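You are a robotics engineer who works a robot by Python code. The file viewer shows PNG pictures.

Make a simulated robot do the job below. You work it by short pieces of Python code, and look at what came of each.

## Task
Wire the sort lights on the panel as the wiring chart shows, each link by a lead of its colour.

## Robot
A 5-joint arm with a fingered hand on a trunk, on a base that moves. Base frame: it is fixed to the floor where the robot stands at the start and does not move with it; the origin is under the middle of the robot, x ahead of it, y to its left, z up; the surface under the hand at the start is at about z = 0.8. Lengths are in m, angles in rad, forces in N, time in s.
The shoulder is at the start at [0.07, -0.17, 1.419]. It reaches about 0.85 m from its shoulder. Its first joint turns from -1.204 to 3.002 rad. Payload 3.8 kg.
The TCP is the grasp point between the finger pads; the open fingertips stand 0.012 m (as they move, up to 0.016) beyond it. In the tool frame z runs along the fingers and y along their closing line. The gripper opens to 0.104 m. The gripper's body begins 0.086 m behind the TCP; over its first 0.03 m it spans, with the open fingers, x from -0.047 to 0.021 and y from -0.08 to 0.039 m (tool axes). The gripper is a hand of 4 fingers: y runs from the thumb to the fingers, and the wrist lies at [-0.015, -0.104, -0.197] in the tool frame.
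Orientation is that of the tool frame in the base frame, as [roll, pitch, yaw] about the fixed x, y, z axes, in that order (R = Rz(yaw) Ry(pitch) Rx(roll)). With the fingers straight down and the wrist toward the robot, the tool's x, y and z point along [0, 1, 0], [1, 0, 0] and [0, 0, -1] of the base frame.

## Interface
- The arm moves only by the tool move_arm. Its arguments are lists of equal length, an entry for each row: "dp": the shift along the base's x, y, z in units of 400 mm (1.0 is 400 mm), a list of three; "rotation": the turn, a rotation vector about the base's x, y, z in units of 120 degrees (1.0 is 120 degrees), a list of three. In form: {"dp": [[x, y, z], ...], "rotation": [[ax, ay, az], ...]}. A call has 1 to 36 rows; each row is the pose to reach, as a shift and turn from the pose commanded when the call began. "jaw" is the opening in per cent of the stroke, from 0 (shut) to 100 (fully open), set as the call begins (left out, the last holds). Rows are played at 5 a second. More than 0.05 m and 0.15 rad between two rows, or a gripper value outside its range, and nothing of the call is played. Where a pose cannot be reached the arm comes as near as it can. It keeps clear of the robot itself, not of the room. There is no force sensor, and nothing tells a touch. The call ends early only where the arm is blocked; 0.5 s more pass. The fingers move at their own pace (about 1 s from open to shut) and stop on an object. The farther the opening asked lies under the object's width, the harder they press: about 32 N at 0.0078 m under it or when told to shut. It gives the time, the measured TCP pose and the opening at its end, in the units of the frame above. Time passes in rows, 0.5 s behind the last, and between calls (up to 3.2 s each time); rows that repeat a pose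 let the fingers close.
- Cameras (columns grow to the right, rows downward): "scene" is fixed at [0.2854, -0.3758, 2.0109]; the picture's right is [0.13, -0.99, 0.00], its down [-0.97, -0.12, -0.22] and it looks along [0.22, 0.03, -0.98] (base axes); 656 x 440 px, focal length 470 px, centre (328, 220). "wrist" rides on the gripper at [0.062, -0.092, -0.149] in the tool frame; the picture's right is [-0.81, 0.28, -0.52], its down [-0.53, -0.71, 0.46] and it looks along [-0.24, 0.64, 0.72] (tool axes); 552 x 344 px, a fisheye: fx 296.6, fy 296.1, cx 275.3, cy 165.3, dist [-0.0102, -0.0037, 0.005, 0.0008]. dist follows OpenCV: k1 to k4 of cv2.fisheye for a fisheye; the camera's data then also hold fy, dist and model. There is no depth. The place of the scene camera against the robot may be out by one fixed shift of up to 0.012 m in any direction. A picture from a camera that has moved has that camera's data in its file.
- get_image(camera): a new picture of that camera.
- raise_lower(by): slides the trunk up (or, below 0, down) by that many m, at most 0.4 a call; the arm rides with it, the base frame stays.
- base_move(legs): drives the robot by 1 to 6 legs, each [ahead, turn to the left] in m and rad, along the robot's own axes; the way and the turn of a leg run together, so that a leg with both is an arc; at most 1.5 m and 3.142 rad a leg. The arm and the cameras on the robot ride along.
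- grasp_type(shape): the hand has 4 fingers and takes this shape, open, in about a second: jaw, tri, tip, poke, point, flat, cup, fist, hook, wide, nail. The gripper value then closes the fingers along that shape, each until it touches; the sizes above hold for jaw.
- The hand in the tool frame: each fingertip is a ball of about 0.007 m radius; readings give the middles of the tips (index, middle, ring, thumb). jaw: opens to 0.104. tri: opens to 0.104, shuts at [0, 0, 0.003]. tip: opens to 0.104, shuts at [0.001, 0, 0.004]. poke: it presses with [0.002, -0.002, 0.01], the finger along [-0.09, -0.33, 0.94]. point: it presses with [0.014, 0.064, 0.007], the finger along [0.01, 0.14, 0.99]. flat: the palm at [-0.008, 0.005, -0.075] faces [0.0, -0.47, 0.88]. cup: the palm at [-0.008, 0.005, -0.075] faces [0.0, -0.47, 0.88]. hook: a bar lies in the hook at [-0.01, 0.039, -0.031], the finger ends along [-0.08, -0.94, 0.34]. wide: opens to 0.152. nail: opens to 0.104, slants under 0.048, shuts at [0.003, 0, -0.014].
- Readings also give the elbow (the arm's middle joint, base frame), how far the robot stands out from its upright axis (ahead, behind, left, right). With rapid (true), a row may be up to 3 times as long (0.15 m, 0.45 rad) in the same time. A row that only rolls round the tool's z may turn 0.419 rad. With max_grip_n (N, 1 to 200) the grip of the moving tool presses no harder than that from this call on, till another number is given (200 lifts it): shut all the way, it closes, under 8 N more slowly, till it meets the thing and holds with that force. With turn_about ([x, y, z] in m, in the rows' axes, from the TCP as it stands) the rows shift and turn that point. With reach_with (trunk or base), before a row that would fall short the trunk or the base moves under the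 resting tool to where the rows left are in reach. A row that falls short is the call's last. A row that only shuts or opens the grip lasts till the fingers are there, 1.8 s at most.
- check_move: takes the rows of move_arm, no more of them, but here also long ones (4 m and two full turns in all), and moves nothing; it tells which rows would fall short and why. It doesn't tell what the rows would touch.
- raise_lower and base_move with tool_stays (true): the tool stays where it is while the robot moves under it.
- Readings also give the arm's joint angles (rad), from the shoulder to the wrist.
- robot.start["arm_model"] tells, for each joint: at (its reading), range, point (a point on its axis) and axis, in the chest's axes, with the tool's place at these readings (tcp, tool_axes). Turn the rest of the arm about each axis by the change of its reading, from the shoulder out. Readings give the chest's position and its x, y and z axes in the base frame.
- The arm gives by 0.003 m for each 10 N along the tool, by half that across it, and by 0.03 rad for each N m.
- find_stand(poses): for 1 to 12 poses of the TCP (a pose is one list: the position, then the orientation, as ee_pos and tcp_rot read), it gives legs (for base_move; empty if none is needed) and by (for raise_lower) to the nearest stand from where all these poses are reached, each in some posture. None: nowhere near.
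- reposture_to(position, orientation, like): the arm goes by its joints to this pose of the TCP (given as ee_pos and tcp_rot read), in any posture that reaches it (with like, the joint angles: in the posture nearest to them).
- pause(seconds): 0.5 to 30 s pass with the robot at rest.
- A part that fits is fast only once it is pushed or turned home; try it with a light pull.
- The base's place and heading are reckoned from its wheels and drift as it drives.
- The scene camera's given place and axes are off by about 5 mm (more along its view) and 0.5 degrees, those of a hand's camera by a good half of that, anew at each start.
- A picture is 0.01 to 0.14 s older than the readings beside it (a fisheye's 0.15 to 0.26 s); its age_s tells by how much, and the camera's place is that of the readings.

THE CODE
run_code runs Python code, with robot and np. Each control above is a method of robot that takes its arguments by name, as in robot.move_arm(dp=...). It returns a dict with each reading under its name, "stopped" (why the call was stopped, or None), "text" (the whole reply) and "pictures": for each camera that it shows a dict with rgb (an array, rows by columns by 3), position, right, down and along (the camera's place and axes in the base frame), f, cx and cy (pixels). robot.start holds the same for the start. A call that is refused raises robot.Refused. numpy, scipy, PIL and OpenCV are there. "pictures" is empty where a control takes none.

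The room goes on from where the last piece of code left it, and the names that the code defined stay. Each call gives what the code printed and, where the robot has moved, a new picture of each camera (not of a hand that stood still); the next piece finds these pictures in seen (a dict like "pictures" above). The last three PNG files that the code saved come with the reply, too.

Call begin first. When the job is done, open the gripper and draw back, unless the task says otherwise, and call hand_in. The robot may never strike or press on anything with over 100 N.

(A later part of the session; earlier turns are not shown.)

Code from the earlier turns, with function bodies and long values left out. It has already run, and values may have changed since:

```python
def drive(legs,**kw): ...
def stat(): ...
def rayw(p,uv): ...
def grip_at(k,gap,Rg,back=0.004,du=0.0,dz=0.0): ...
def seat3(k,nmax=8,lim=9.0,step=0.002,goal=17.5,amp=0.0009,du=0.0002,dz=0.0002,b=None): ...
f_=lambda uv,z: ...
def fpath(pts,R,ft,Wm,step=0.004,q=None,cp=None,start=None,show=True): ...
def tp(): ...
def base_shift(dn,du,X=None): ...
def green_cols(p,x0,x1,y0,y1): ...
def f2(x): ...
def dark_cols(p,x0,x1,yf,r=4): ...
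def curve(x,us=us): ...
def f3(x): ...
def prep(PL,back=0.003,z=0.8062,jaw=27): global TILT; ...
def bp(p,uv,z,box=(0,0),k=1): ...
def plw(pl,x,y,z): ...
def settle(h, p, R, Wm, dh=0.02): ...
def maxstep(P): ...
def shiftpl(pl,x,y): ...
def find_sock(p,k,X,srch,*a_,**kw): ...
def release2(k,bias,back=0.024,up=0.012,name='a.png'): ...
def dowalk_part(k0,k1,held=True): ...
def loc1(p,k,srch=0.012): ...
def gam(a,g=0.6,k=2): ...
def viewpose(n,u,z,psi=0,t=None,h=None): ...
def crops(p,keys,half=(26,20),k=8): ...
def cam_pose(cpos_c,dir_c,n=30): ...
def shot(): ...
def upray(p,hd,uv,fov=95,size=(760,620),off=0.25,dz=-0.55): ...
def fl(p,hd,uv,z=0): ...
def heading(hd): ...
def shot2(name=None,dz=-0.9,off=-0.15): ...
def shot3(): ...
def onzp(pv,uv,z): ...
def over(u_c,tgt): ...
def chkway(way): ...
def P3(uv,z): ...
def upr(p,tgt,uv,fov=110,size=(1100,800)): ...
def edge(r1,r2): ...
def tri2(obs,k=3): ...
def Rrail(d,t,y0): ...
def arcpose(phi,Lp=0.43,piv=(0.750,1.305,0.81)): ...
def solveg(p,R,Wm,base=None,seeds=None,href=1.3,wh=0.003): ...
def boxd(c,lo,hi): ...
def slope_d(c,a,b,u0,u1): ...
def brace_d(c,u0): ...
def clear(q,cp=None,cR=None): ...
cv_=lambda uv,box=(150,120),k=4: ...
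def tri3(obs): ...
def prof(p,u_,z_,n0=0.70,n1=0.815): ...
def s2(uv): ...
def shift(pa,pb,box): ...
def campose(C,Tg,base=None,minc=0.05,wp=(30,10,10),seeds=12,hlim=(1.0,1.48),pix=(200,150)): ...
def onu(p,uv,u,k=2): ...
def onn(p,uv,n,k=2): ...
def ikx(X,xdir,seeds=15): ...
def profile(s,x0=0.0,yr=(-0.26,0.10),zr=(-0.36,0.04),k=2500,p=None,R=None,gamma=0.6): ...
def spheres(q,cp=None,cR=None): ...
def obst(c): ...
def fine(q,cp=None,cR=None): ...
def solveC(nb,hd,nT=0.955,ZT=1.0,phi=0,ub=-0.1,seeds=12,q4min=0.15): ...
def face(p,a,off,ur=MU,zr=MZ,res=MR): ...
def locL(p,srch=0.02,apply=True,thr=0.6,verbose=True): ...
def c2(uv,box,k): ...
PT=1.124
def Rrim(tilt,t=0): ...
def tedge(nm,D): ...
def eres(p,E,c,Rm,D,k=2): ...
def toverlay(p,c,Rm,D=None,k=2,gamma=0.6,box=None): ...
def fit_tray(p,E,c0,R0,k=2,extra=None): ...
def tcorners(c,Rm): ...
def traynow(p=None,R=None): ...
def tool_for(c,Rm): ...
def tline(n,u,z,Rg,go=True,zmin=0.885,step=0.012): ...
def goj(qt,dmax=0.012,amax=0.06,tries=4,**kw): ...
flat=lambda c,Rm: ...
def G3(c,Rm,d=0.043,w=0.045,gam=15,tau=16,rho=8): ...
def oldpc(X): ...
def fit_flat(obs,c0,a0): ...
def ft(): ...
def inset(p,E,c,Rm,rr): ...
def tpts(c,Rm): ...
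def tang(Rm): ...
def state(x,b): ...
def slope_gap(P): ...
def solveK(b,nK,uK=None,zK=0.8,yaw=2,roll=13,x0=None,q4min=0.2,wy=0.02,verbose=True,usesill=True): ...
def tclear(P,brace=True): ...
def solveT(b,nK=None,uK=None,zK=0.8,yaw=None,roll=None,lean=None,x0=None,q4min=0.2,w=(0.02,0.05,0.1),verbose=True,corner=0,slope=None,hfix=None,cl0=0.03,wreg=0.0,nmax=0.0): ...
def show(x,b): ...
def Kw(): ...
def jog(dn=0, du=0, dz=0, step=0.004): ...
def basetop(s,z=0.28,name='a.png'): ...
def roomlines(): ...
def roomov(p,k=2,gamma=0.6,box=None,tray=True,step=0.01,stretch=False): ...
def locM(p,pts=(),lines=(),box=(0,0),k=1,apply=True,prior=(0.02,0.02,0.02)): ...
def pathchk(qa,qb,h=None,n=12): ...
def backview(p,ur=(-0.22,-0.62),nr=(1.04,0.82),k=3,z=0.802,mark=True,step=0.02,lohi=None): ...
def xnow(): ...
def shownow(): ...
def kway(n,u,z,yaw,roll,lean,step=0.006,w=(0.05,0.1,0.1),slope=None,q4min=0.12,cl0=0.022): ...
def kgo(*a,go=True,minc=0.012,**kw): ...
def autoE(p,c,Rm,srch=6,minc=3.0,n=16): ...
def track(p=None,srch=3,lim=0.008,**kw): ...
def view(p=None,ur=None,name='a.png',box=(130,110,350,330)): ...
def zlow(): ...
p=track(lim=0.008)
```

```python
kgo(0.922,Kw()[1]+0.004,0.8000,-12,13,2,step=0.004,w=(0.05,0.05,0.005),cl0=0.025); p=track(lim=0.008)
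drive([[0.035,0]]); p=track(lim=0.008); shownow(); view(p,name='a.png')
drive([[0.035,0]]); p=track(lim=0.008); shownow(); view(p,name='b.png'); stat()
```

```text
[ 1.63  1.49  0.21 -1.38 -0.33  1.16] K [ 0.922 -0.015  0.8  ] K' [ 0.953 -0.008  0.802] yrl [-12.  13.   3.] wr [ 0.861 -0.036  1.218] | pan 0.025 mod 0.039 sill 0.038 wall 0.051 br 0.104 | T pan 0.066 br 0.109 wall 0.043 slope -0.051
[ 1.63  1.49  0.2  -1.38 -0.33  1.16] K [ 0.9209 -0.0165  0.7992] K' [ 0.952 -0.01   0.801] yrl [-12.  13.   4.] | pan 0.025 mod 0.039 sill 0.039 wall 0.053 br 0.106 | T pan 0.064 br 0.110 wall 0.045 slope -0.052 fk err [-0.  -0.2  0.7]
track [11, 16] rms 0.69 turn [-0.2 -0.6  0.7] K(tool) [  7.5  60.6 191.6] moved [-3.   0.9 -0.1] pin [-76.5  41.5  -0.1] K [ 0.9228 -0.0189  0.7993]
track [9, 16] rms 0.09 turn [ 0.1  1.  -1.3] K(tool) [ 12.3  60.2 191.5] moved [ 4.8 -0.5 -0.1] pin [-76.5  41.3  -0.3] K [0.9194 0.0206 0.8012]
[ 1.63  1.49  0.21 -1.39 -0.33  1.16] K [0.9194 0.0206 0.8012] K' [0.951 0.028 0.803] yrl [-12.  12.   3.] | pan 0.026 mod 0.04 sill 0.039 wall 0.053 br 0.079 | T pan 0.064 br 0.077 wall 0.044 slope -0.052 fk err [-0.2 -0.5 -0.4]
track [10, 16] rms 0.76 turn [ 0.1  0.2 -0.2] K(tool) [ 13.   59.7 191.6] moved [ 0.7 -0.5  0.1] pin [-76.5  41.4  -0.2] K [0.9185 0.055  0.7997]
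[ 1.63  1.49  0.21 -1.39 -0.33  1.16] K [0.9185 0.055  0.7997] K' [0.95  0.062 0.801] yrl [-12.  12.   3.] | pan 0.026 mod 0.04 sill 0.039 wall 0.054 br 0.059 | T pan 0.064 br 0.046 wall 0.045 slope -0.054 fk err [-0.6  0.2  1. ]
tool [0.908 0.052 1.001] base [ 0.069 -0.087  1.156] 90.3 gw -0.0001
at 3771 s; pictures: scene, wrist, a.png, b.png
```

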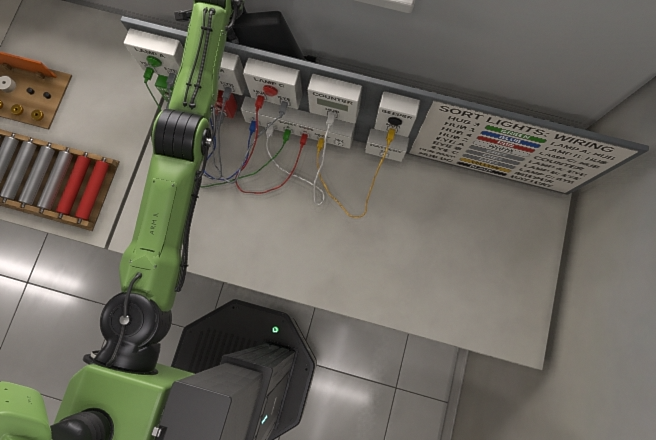

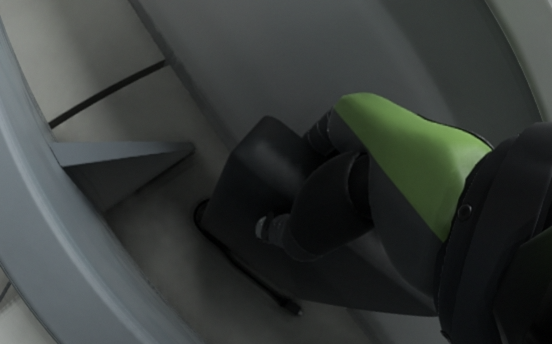

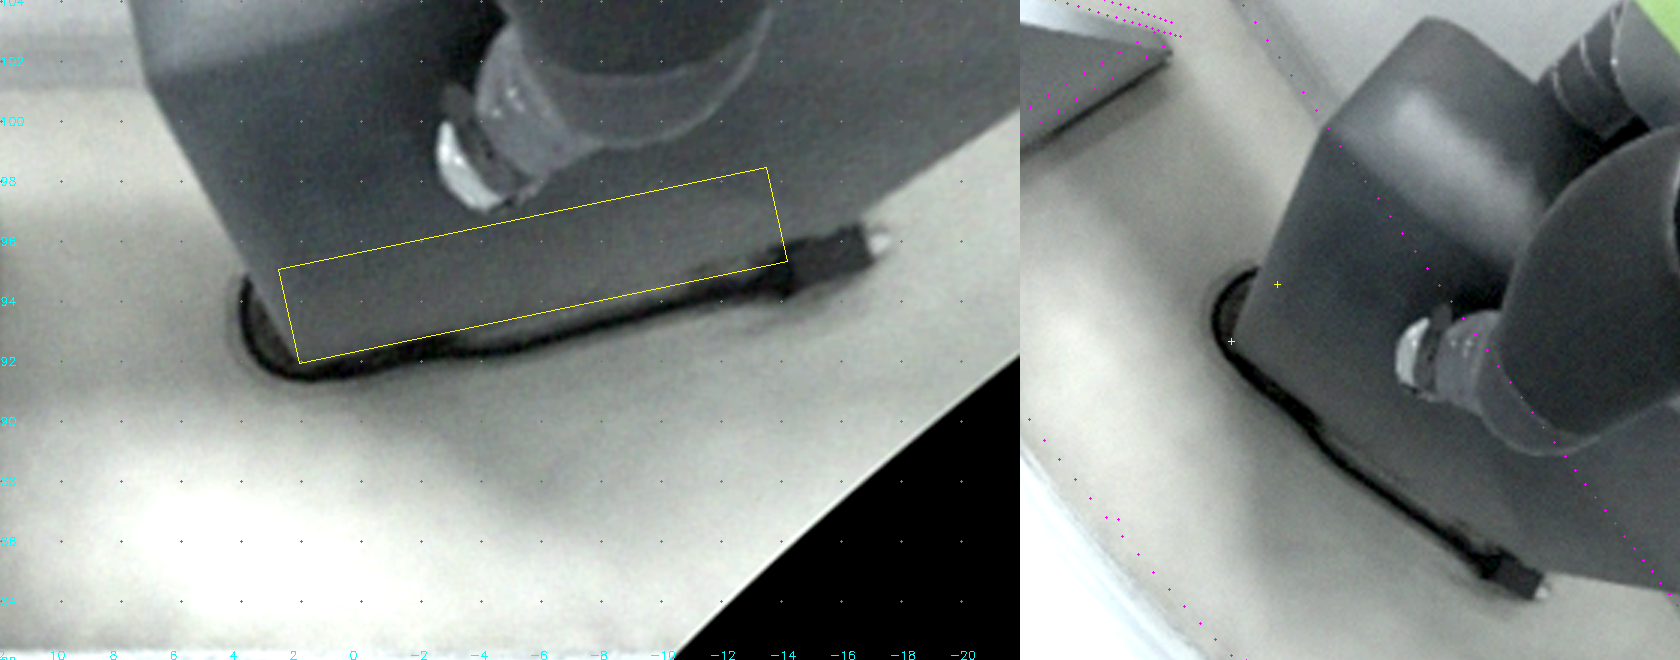

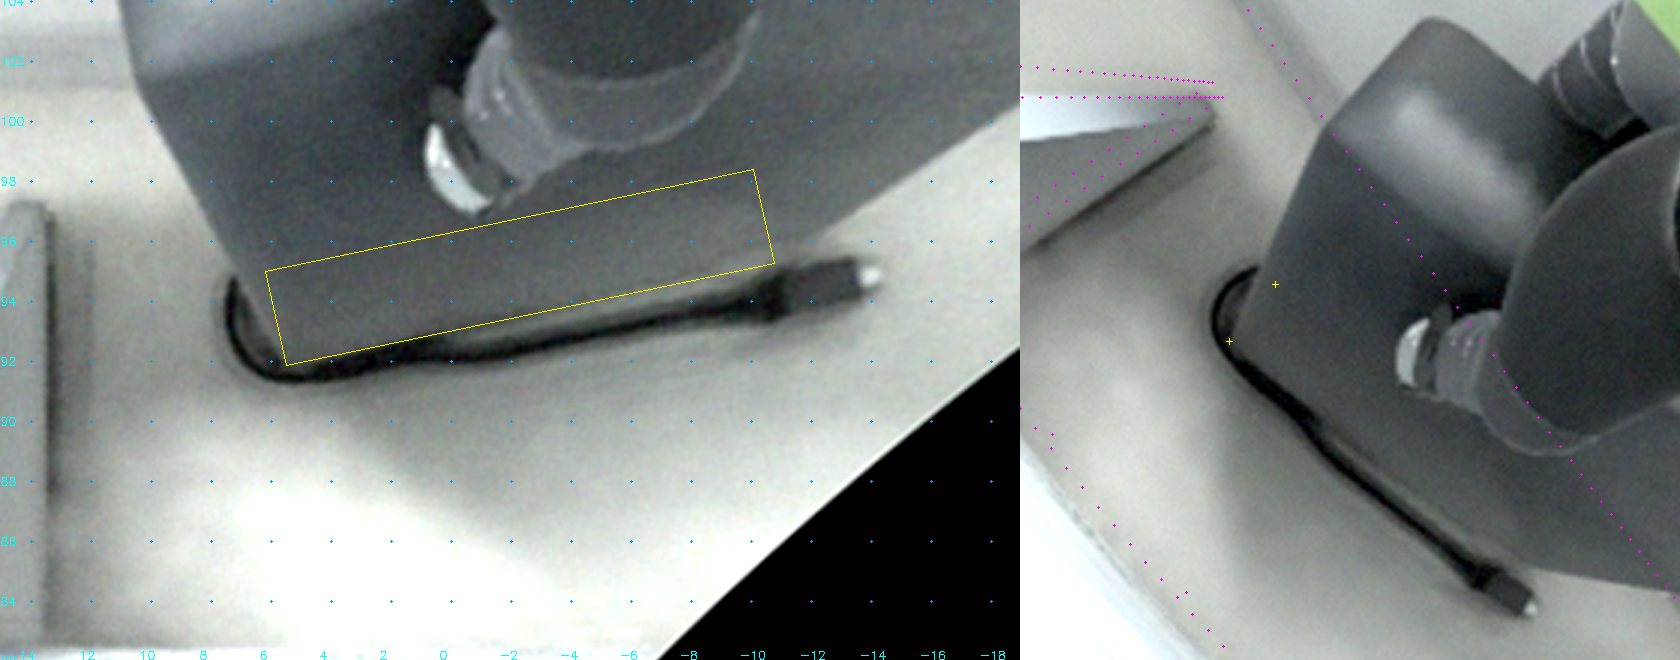

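```python
BU=(0.140,-0.306,-0.757)
def obst(c):
    return dict(panel=boxd(c,(0.82,-0.83,0),(0.832,0.255,PT)),mods=boxd(c,(0.745,-0.42,0),(0.82,0.245,1.11)),sill=boxd(c,(0.974,-0.34,1.147),(1.1,0.78,1.182)),wall=1.029-c[:,0],rwall=c[:,1]+0.85,
      brace=np.min([brace_d(c,u_) for u_ in BU],axis=0),bench=boxd(c,(0.36,-0.83,0),(1.02,1.40,0.80)))
kgo(0.919,Kw()[1]-0.028,0.8010,4,10,2,step=0.005); drive([[0.045,0]]); p=track(lim=0.008); shownow(); stat()
kgo(0.945,0.078,0.8000,22,7,1,step=0.004); p=track(lim=0.008); view(p,name='a.png')
kgo(0.970,0.092,0.8000,30,6,4,step=0.004); p=track(lim=0.008); view(p,name='b.png');
```

```text
[ 1.57  1.54  0.22 -1.4  -0.08  1.16] K [0.919 0.027 0.801] K' [0.951 0.025 0.802] yrl [ 4. 10.  2.] wr [0.86  0.005 1.219] | pan 0.027 mod 0.045 sill 0.04 wall 0.055 br 0.069 | T pan 0.068 br 0.075 wall 0.078 slope -0.053
[ 1.57  1.54  0.22 -1.4  -0.08  1.15] K [0.919  0.0257 0.7995] K' [0.951 0.024 0.801] yrl [ 4. 10.  2.] | pan 0.027 mod 0.045 sill 0.04 wall 0.053 br 0.067 | T pan 0.069 br 0.075 wall 0.078 slope -0.053 fk err [ 1.6  1.5 -0.7]
track [8, 16] rms 0.07 turn [-0.   0.9 -1. ] K(tool) [ 17.3  59.6 191.3] moved [ 4.3 -0.1 -0.3] pin [-76.5  41.4  -0.2] K [0.9189 0.0796 0.8004]
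[ 1.58  1.54  0.22 -1.4  -0.08  1.16] K [0.9189 0.0796 0.8004] K' [0.951 0.078 0.801] yrl [3. 9. 2.] | pan 0.028 mod 0.045 sill 0.04 wall 0.053 br 0.055 | T pan 0.072 br 0.029 wall 0.078 slope -0.053 fk err [-0.2 -0.8 -0.2]
tool [0.912 0.067 1.001] base [ 0.071 -0.041  1.155] 90.4 gw -0.0001
[ 1.47  1.55  0.21 -1.37  0.29  1.16] K [0.945 0.078 0.8  ] K' [0.975 0.066 0.802] yrl [22.  6.  4.] wr [0.862 0.056 1.214] | pan 0.028 mod 0.045 sill 0.038 wall 0.044 br 0.065 | T pan 0.043 br 0.042 wall 0.054 slope -0.078
[ 1.47  1.55  0.22 -1.36  0.28  1.16] K [0.9454 0.0755 0.7994] K' [0.975 0.063 0.802] yrl [22.  6.  4.] | pan 0.027 mod 0.045 sill 0.038 wall 0.045 br 0.066 | T pan 0.043 br 0.044 wall 0.054 slope -0.078 fk err [-0.5 -0.   0.9]
track [12, 16] rms 0.7 turn [-0.1  1.4 -1.3] K(tool) [ 23.8  59.2 190.8] moved [ 6.6 -0.4 -0.5] pin [-76.5  40.9  -0.1] K [0.9467 0.082  0.8001]
[ 1.36  1.5   0.22 -1.34  0.5   1.16] K [0.97  0.092 0.8  ] K' [0.998 0.076 0.804] yrl [30.  4.  7.] wr [0.86  0.087 1.208] | pan 0.025 mod 0.043 sill 0.036 wall 0.04 br 0.052 | T pan 0.035 br 0.033 wall 0.031 slope -0.077
[ 1.36  1.51  0.22 -1.34  0.49  1.16] K [0.97   0.09   0.8013] K' [0.998 0.074 0.805] yrl [30.  4.  7.] | pan 0.026 mod 0.043 sill 0.036 wall 0.04 br 0.054 | T pan 0.036 br 0.036 wall 0.031 slope -0.076 fk err [-0.   0.8 -1.1]
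track [13, 16] rms 0.68 turn [-0.1 -0.5  0.5] K(tool) [ 21.8  59.7 190.9] moved [-2.1  0.4  0.1] pin [-76.5  40.9   0.1] K [0.9697 0.0879 0.8011]
at 3778 s; pictures: scene, wrist, a.png, b.png
```

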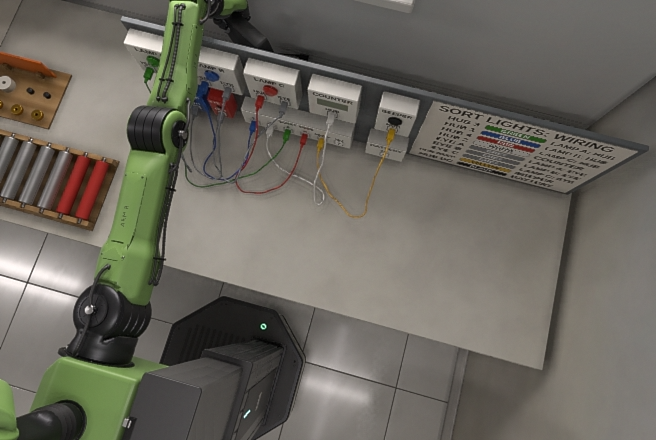

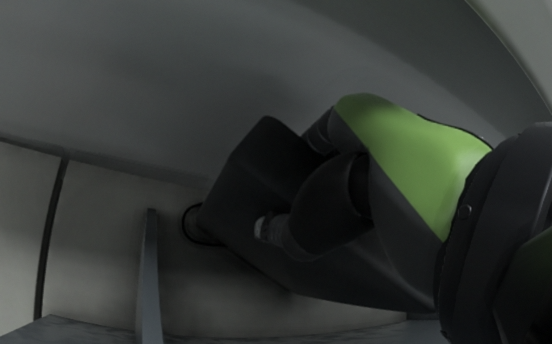

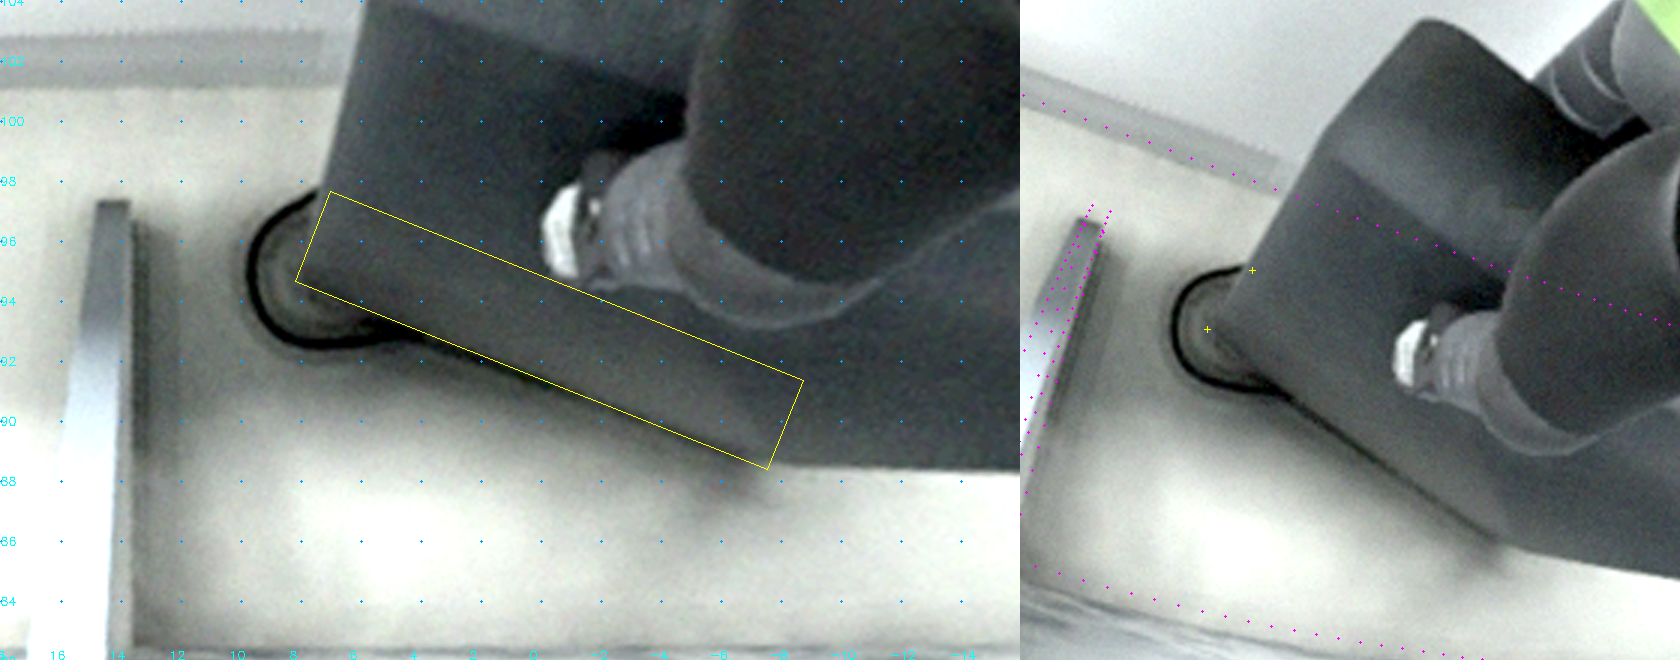

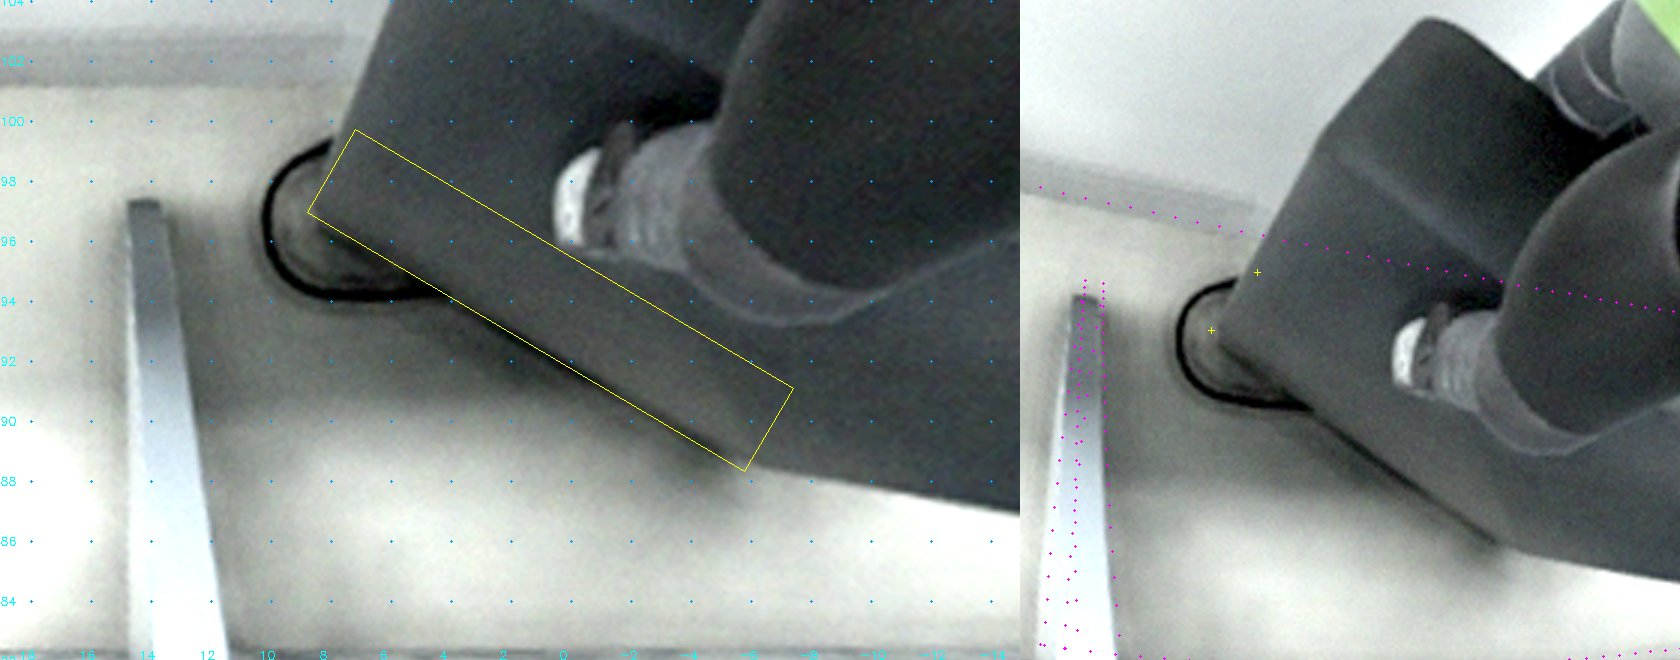

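```python
kgo(0.970,Kw()[1],0.7982,24,6,7,step=0.004); p=track(lim=0.008)
drive([[0.012,0]]); p=track(lim=0.02,srch=6); drive([[0.012,0]]); p=track(lim=0.02,srch=6); shownow(); view(p,name='a.png'); ft()
```

```text
[ 1.39  1.51  0.21 -1.31  0.38  1.16] K [0.97  0.088 0.798] K' [0.999 0.075 0.803] yrl [24.  6.  8.] wr [0.86  0.083 1.207] | pan 0.026 mod 0.042 sill 0.036 wall 0.038 br 0.054 | T pan 0.047 br 0.035 wall 0.030 slope -0.063
[ 1.38  1.51  0.21 -1.31  0.38  1.15] K [0.9699 0.0861 0.7993] K' [0.999 0.073 0.804] yrl [24.  6.  8.] | pan 0.025 mod 0.042 sill 0.037 wall 0.039 br 0.055 | T pan 0.046 br 0.037 wall 0.030 slope -0.063 fk err [-0.8  0.1 -0.9]
track [13, 16] rms 0.7 turn [ 0.1  0.2 -0.1] K(tool) [ 22.6  59.5 190.9] moved [ 0.9 -0.2 -0. ] pin [-76.5  40.8   0. ] K [0.9699 0.087  0.7994]
track [16, 16] rms 1.07 turn [-0.8 -1.3  2.9] K(tool) [ 15.3  62.8 190.6] moved [-7.4  3.3 -0.3] pin [-76.5  40.6   0.4] K [0.9699 0.0883 0.7982]
track [16, 16] rms 0.84 turn [ 0.   0.5 -0.4] K(tool) [ 17.6  62.7 190.5] moved [ 2.3 -0.  -0.2] pin [-76.5  40.5   0.2] K [0.9726 0.1032 0.8001]
[ 1.38  1.51  0.22 -1.31  0.38  1.15] K [0.9726 0.1032 0.8001] K' [1.001 0.089 0.805] yrl [26.  6.  9.] | pan 0.026 mod 0.043 sill 0.036 wall 0.039 br 0.04 | T pan 0.042 br 0.020 wall 0.028 slope -0.064 fk err [-0.5 -1.1 -0.5]
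fingertips: [[0.0069, 0.009, 0.0026], [-0.0106, 0.0056, 0.0027], [-0.0267, 0.0026, -0.0024], [0.0013, -0.0058, 0.0017]]
at 3781 s; pictures: scene, wrist, a.png
```

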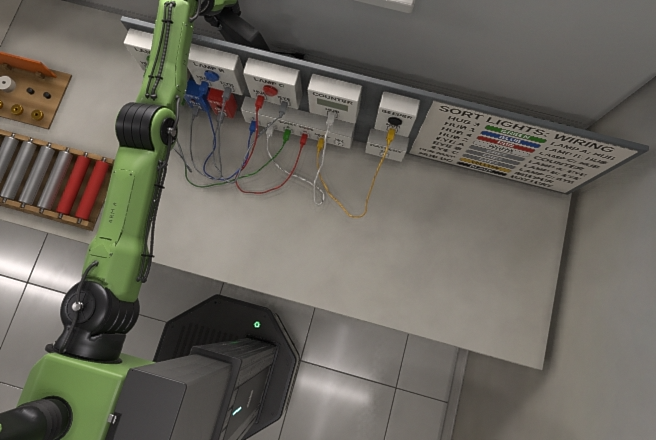

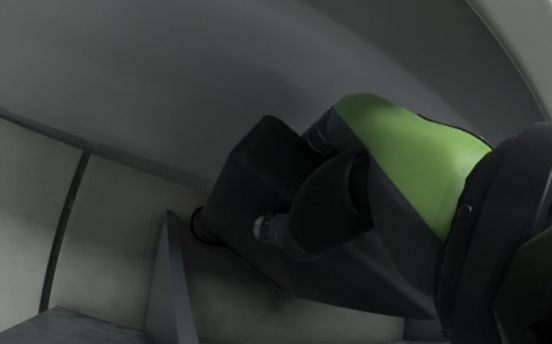

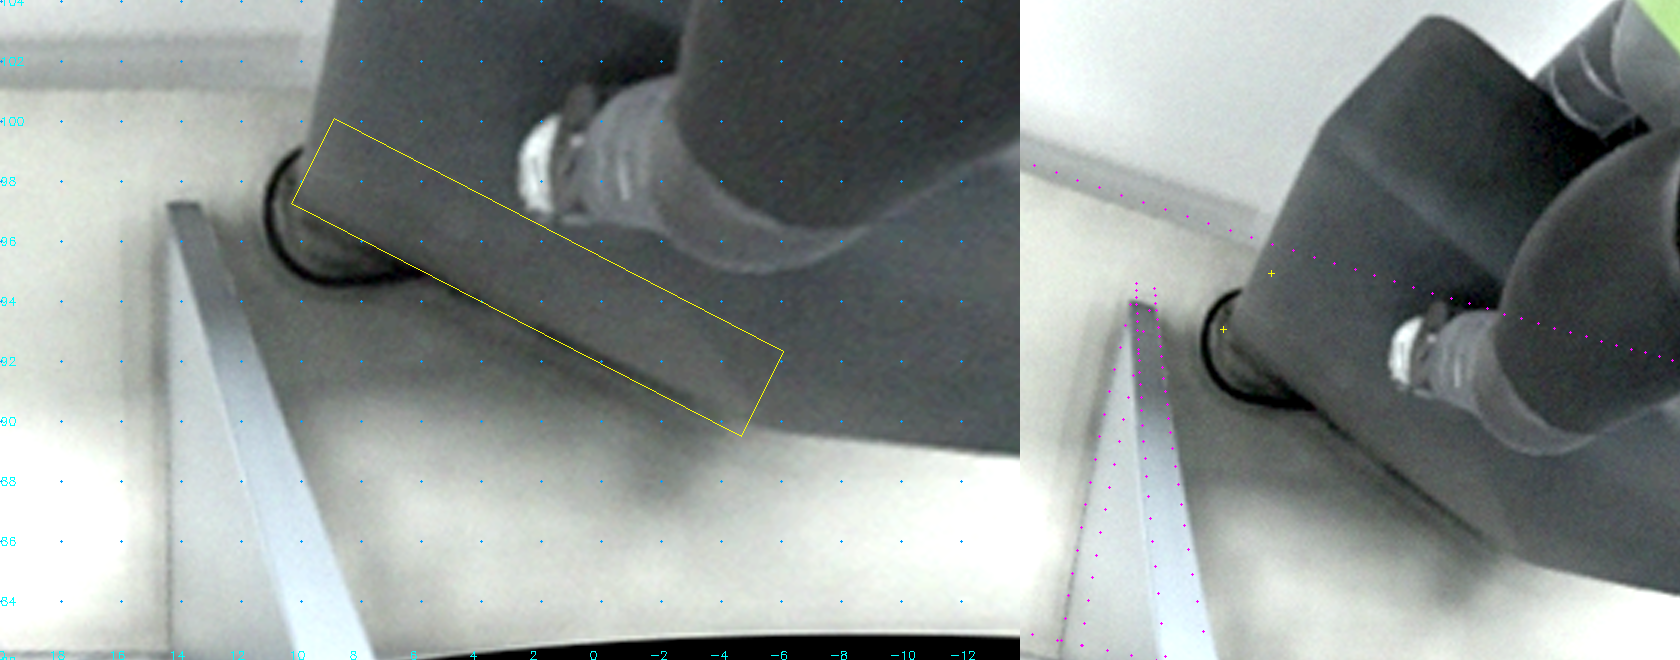

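```python
kgo(0.973,Kw()[1]-0.003,0.7990,18,10,9,step=0.004,cl0=0.018); p=track(lim=0.012,srch=5)
kgo(0.986,0.112,0.7988,15,11,11,step=0.003,w=(0.05,0.1,0.01),cl0=0.018); p=track(lim=0.015,srch=6); shownow(); view(p,name='a.png');
```

```text
[ 1.39  1.5   0.21 -1.28  0.23  1.15] K [0.973 0.1   0.799] K' [1.003 0.091 0.805] yrl [18.  9. 10.] wr [0.859 0.109 1.207] | pan 0.026 mod 0.042 sill 0.037 wall 0.039 br 0.038 | T pan 0.057 br 0.019 wall 0.026 slope -0.041
[ 1.39  1.5   0.22 -1.28  0.23  1.16] K [0.9741 0.1032 0.7993] K' [1.004 0.094 0.805] yrl [18.  9. 10.] | pan 0.026 mod 0.043 sill 0.036 wall 0.039 br 0.037 | T pan 0.058 br 0.017 wall 0.025 slope -0.040 fk err [-1.6 -1.5  1.4]
track [15, 16] rms 0.75 turn [ 0.1  0.8 -0.8] K(tool) [ 21.2  62.1 190.3] moved [ 3.6 -0.7 -0.1] pin [-76.5  40.4   0.1] K [0.9739 0.1069 0.7993]
[ 1.32  1.46  0.22 -1.25  0.25  1.16] K [0.986 0.112 0.799] K' [1.016 0.104 0.806] yrl [15. 11. 13.] wr [0.855 0.137 1.201] | pan 0.021 mod 0.037 sill 0.036 wall 0.034 br 0.032 | T pan 0.065 br 0.013 wall 0.013 slope -0.023
[ 1.32  1.46  0.23 -1.26  0.26  1.16] K [0.9862 0.1134 0.7994] K' [1.016 0.105 0.807] yrl [15. 11. 13.] | pan 0.022 mod 0.038 sill 0.035 wall 0.035 br 0.032 | T pan 0.064 br 0.012 wall 0.013 slope -0.023 fk err [-1.5 -1.3  1.1]
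track [14, 14] rms 0.85 turn [ 0.5 -0.8  0. ] K(tool) [ 18.7  60.4 191.1] moved [-2.5 -1.7  0.8] pin [-76.5  40.4   0.2] K [0.9842 0.111  0.799 ]
[ 1.32  1.46  0.23 -1.26  0.26  1.16] K [0.9842 0.111  0.799 ] K' [1.015 0.103 0.806] yrl [15. 12. 13.] | pan 0.022 mod 0.038 sill 0.035 wall 0.035 br 0.032 | T pan 0.065 br 0.013 wall 0.014 slope -0.023 fk err [-1.5 -1.3  1.1]
at 3784 s; pictures: scene, wrist, a.png
```

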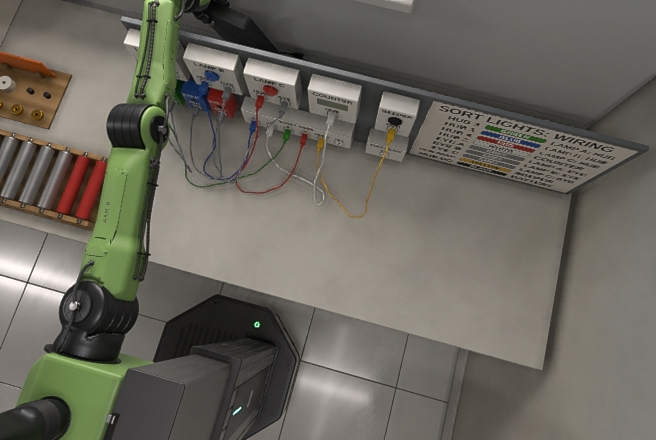

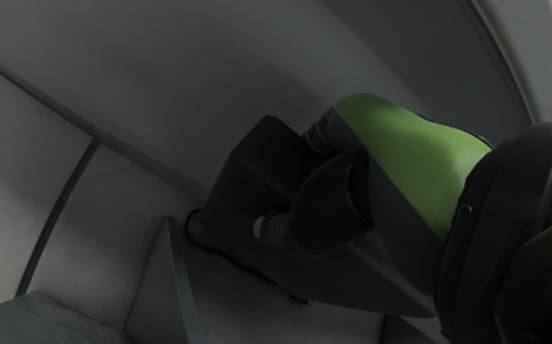

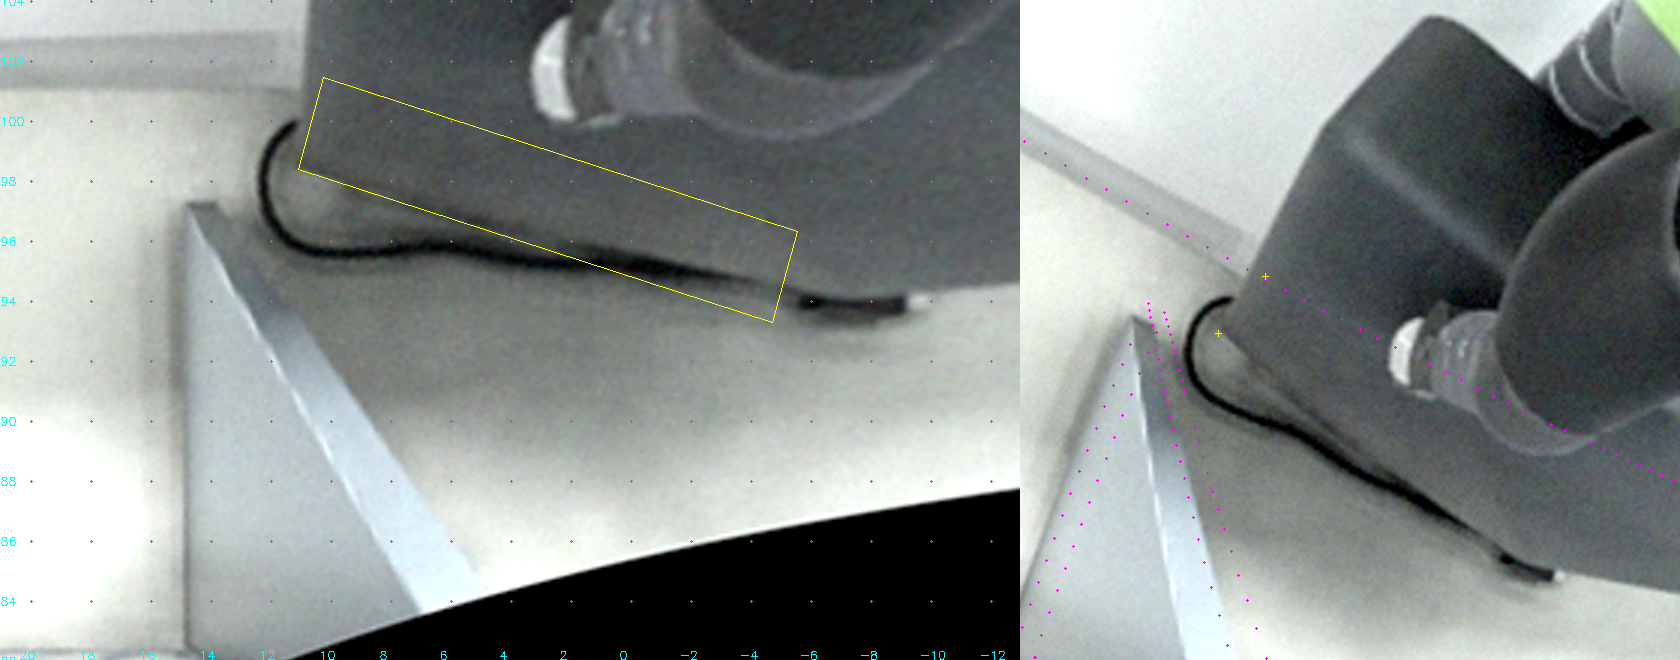

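```python
kgo(0.986,Kw()[1],0.7992,4,13,12,step=0.003,w=(0.08,0.1,0.01),cl0=0.016); p=track(lim=0.012,srch=5)
drive([[0.02,0]]); p=track(lim=0.012,srch=5); shownow(); view(p,name='a.png')
drive([[0.02,0]]); p=track(lim=0.012,srch=5); shownow(); view(p,name='b.png'); stat()
```

```text
[ 1.43  1.48  0.19 -1.2   0.02  1.16] K [0.986 0.111 0.799] K' [1.017 0.109 0.806] yrl [ 4. 13. 12.] wr [0.857 0.121 1.202] | pan 0.012 mod 0.03 sill 0.033 wall 0.03 br 0.037 | T pan 0.088 br 0.013 wall 0.012 slope 0.004
[ 1.42  1.48  0.2  -1.21  0.02  1.16] K [0.9862 0.1135 0.7988] K' [1.018 0.111 0.806] yrl [ 4. 13. 12.] | pan 0.013 mod 0.032 sill 0.032 wall 0.03 br 0.037 | T pan 0.089 br 0.011 wall 0.011 slope 0.004 fk err [-1.1 -1.9  1.3]
track [16, 16] rms 0.21 turn [-0.4  0.1  0.3] K(tool) [ 18.7  61.7 190.7] moved [ 0.   1.3 -0.4] pin [-76.5  40.4   0.3] K [0.9875 0.1137 0.7991]
track [16, 16] rms 0.14 turn [-0.2  0.4 -0.4] K(tool) [ 20.4  62.3 190.3] moved [ 1.7  0.6 -0.4] pin [-76.5  40.4   0.1] K [0.989  0.1331 0.8004]
[ 1.43  1.48  0.2  -1.21  0.02  1.15] K [0.989  0.1331 0.8004] K' [1.02  0.131 0.808] yrl [ 4. 12. 13.] | pan 0.013 mod 0.031 sill 0.033 wall 0.029 br 0.034 | T pan 0.088 br 0.004 wall 0.009 slope 0.007 fk err [ 0.7  0.5 -1.1]
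track [16, 16] rms 0.64 turn [-0.2 -0.3  0.5] K(tool) [ 18.9  63.1 190.2] moved [-1.5  0.7 -0.1] pin [-76.5  40.5   0.2] K [0.9901 0.1501 0.8003]
[ 1.43  1.48  0.2  -1.2   0.02  1.16] K [0.9901 0.1501 0.8003] K' [1.021 0.148 0.808] yrl [ 5. 12. 13.] | pan 0.013 mod 0.032 sill 0.032 wall 0.028 br 0.035 | T pan 0.088 br 0.007 wall 0.008 slope 0.008 fk err [ 0.8  0.5 -0.2]
tool [0.945 0.153 0.996] base [0.07  0.02  1.155] 90.3 gw 0.0
at 3787 s; pictures: scene, wrist, a.png, b.png
```

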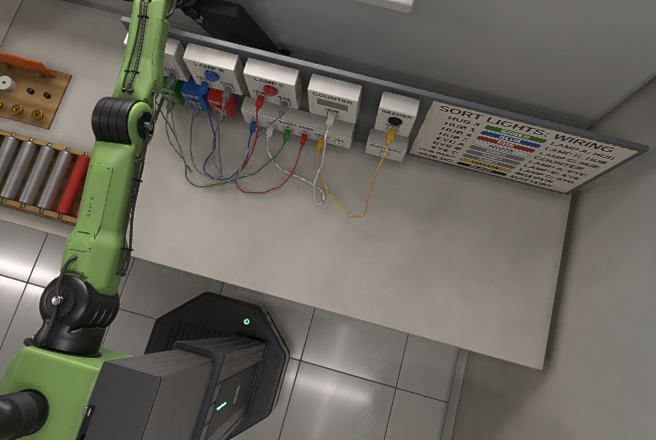

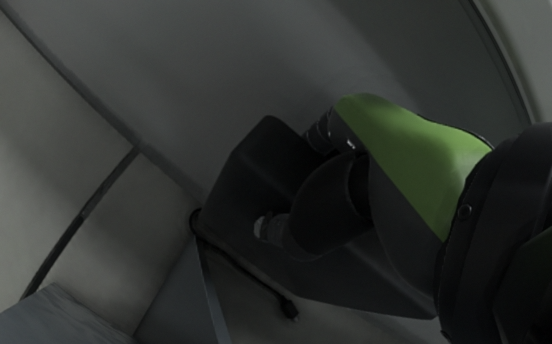

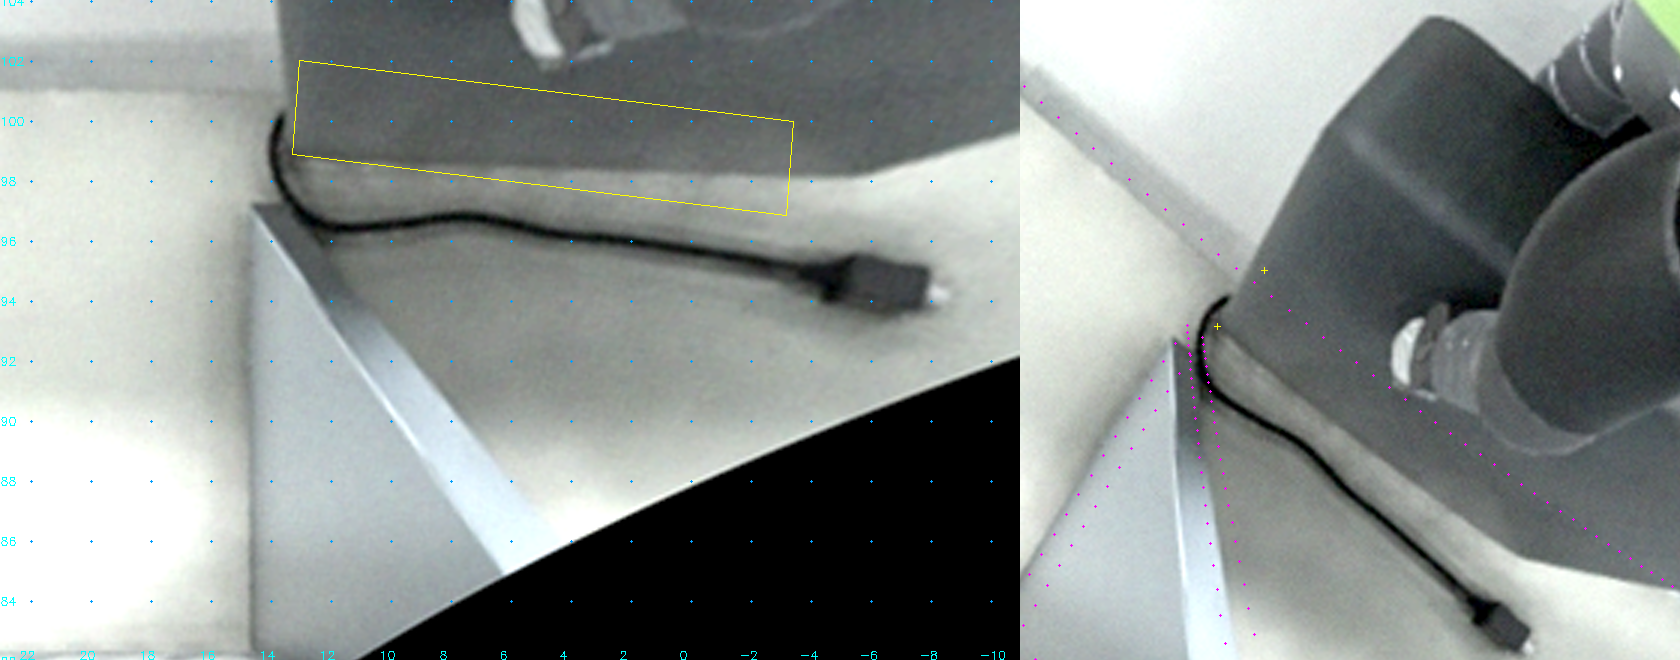

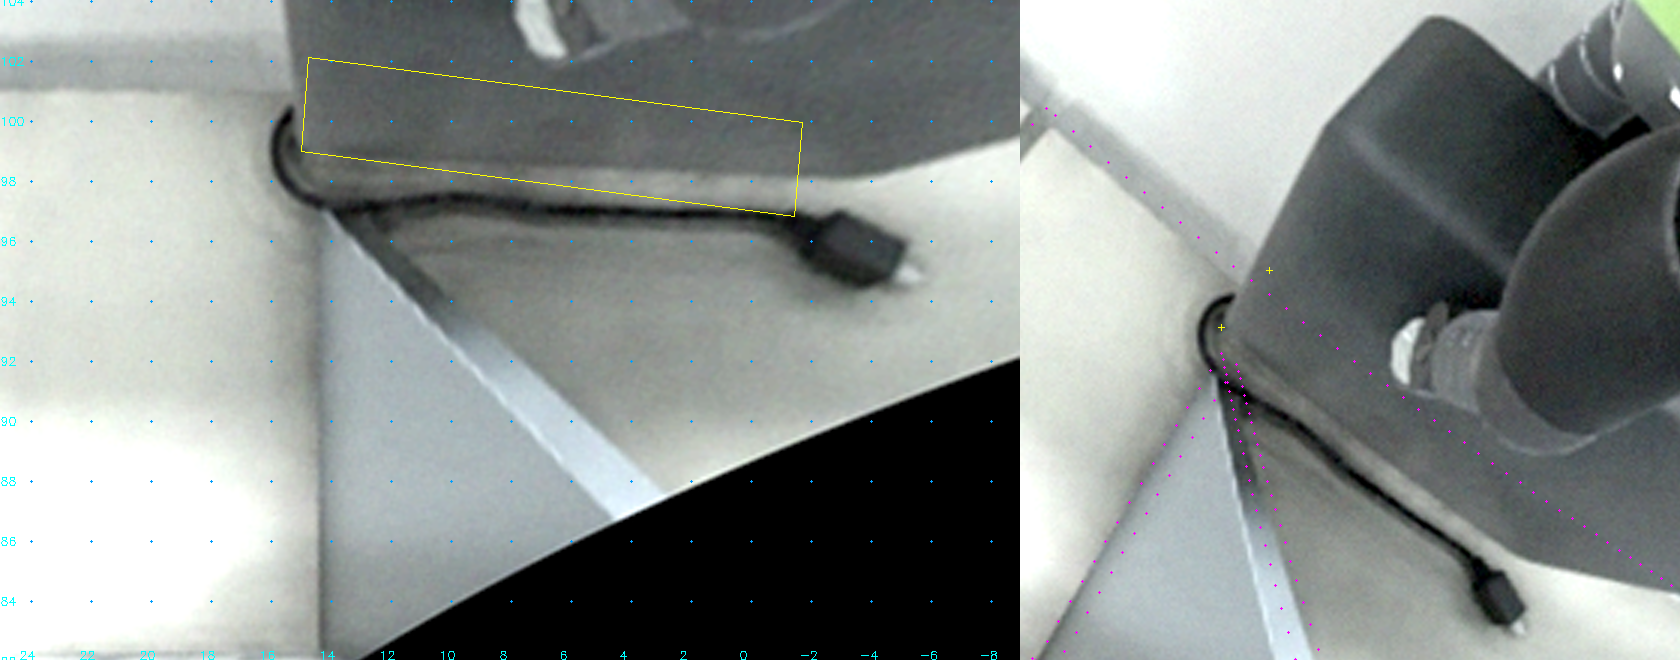

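```python
drive([[0.025,0]]); p=track(lim=0.012,srch=5)
kgo(0.981,Kw()[1],0.7998,0,13,11,step=0.003,w=(0.08,0.1,0.01),cl0=0.016); p=track(lim=0.012,srch=5)
drive([[0.03,0]]); p=track(lim=0.012,srch=5); shownow(); view(p,name='a.png')
drive([[0.03,0]]); p=track(lim=0.012,srch=5); shownow(); view(p,name='b.png'); stat()
```

```text
track [16, 16] rms 0.62 turn [ 0.1  0.4 -0.7] K(tool) [ 21.2  62.5 190.2] moved [ 2.3 -0.5 -0.1] pin [-76.5  40.4   0.1] K [0.9904 0.1781 0.7991]
[ 1.46  1.48  0.19 -1.21 -0.06  1.16] K [0.981 0.178 0.8  ] K' [1.013 0.178 0.806] yrl [ 0. 13. 12.] wr [0.857 0.182 1.205] | pan 0.009 mod 0.029 sill 0.033 wall 0.032 br 0.04 | T pan 0.092 br 0.000 wall 0.016 slope -0.000
not played, worst 0.009
track [16, 16] rms 0.61 turn [ 0.  -0.  -0.1] K(tool) [ 21.2  62.3 190.2] moved [ 0.  -0.2  0.1] pin [-76.5  40.5   0.1] K [0.9902 0.1781 0.799 ]
track [16, 16] rms 0.57 turn [-0.2  0.6 -0.2] K(tool) [ 23.5  63.  189.8] moved [ 2.3  0.6 -0.5] pin [-76.5  40.4   0.1] K [0.9903 0.2116 0.7998]
[ 1.43  1.48  0.19 -1.2   0.02  1.16] K [0.9903 0.2116 0.7998] K' [1.022 0.209 0.807] yrl [ 4. 11. 13.] | pan 0.027 mod 0.039 sill 0.033 wall 0.029 br 0.064 | T pan 0.089 br 0.000 wall 0.007 slope 0.008 fk err [ 0.5  0.1 -0.1]
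track [16, 16] rms 0.12 turn [-0.2 -0.1  0.3] K(tool) [ 22.9  63.9 189.5] moved [-0.6  0.9 -0.2] pin [-76.5  40.4   0.2] K [0.9936 0.2407 0.799 ]
[ 1.43  1.48  0.19 -1.19  0.02  1.16] K [0.9936 0.2407 0.799 ] K' [1.025 0.238 0.807] yrl [ 4. 11. 14.] | pan 0.027 mod 0.039 sill 0.033 wall 0.03 br 0.084 | T pan 0.090 br 0.001 wall 0.004 slope 0.009 fk err [-2.3 -0.2  0.9]
tool [0.947 0.24  0.995] base [0.068 0.107 1.155] 90.3 gw 0.0
at 3791 s; pictures: scene, wrist, a.png, b.png
```

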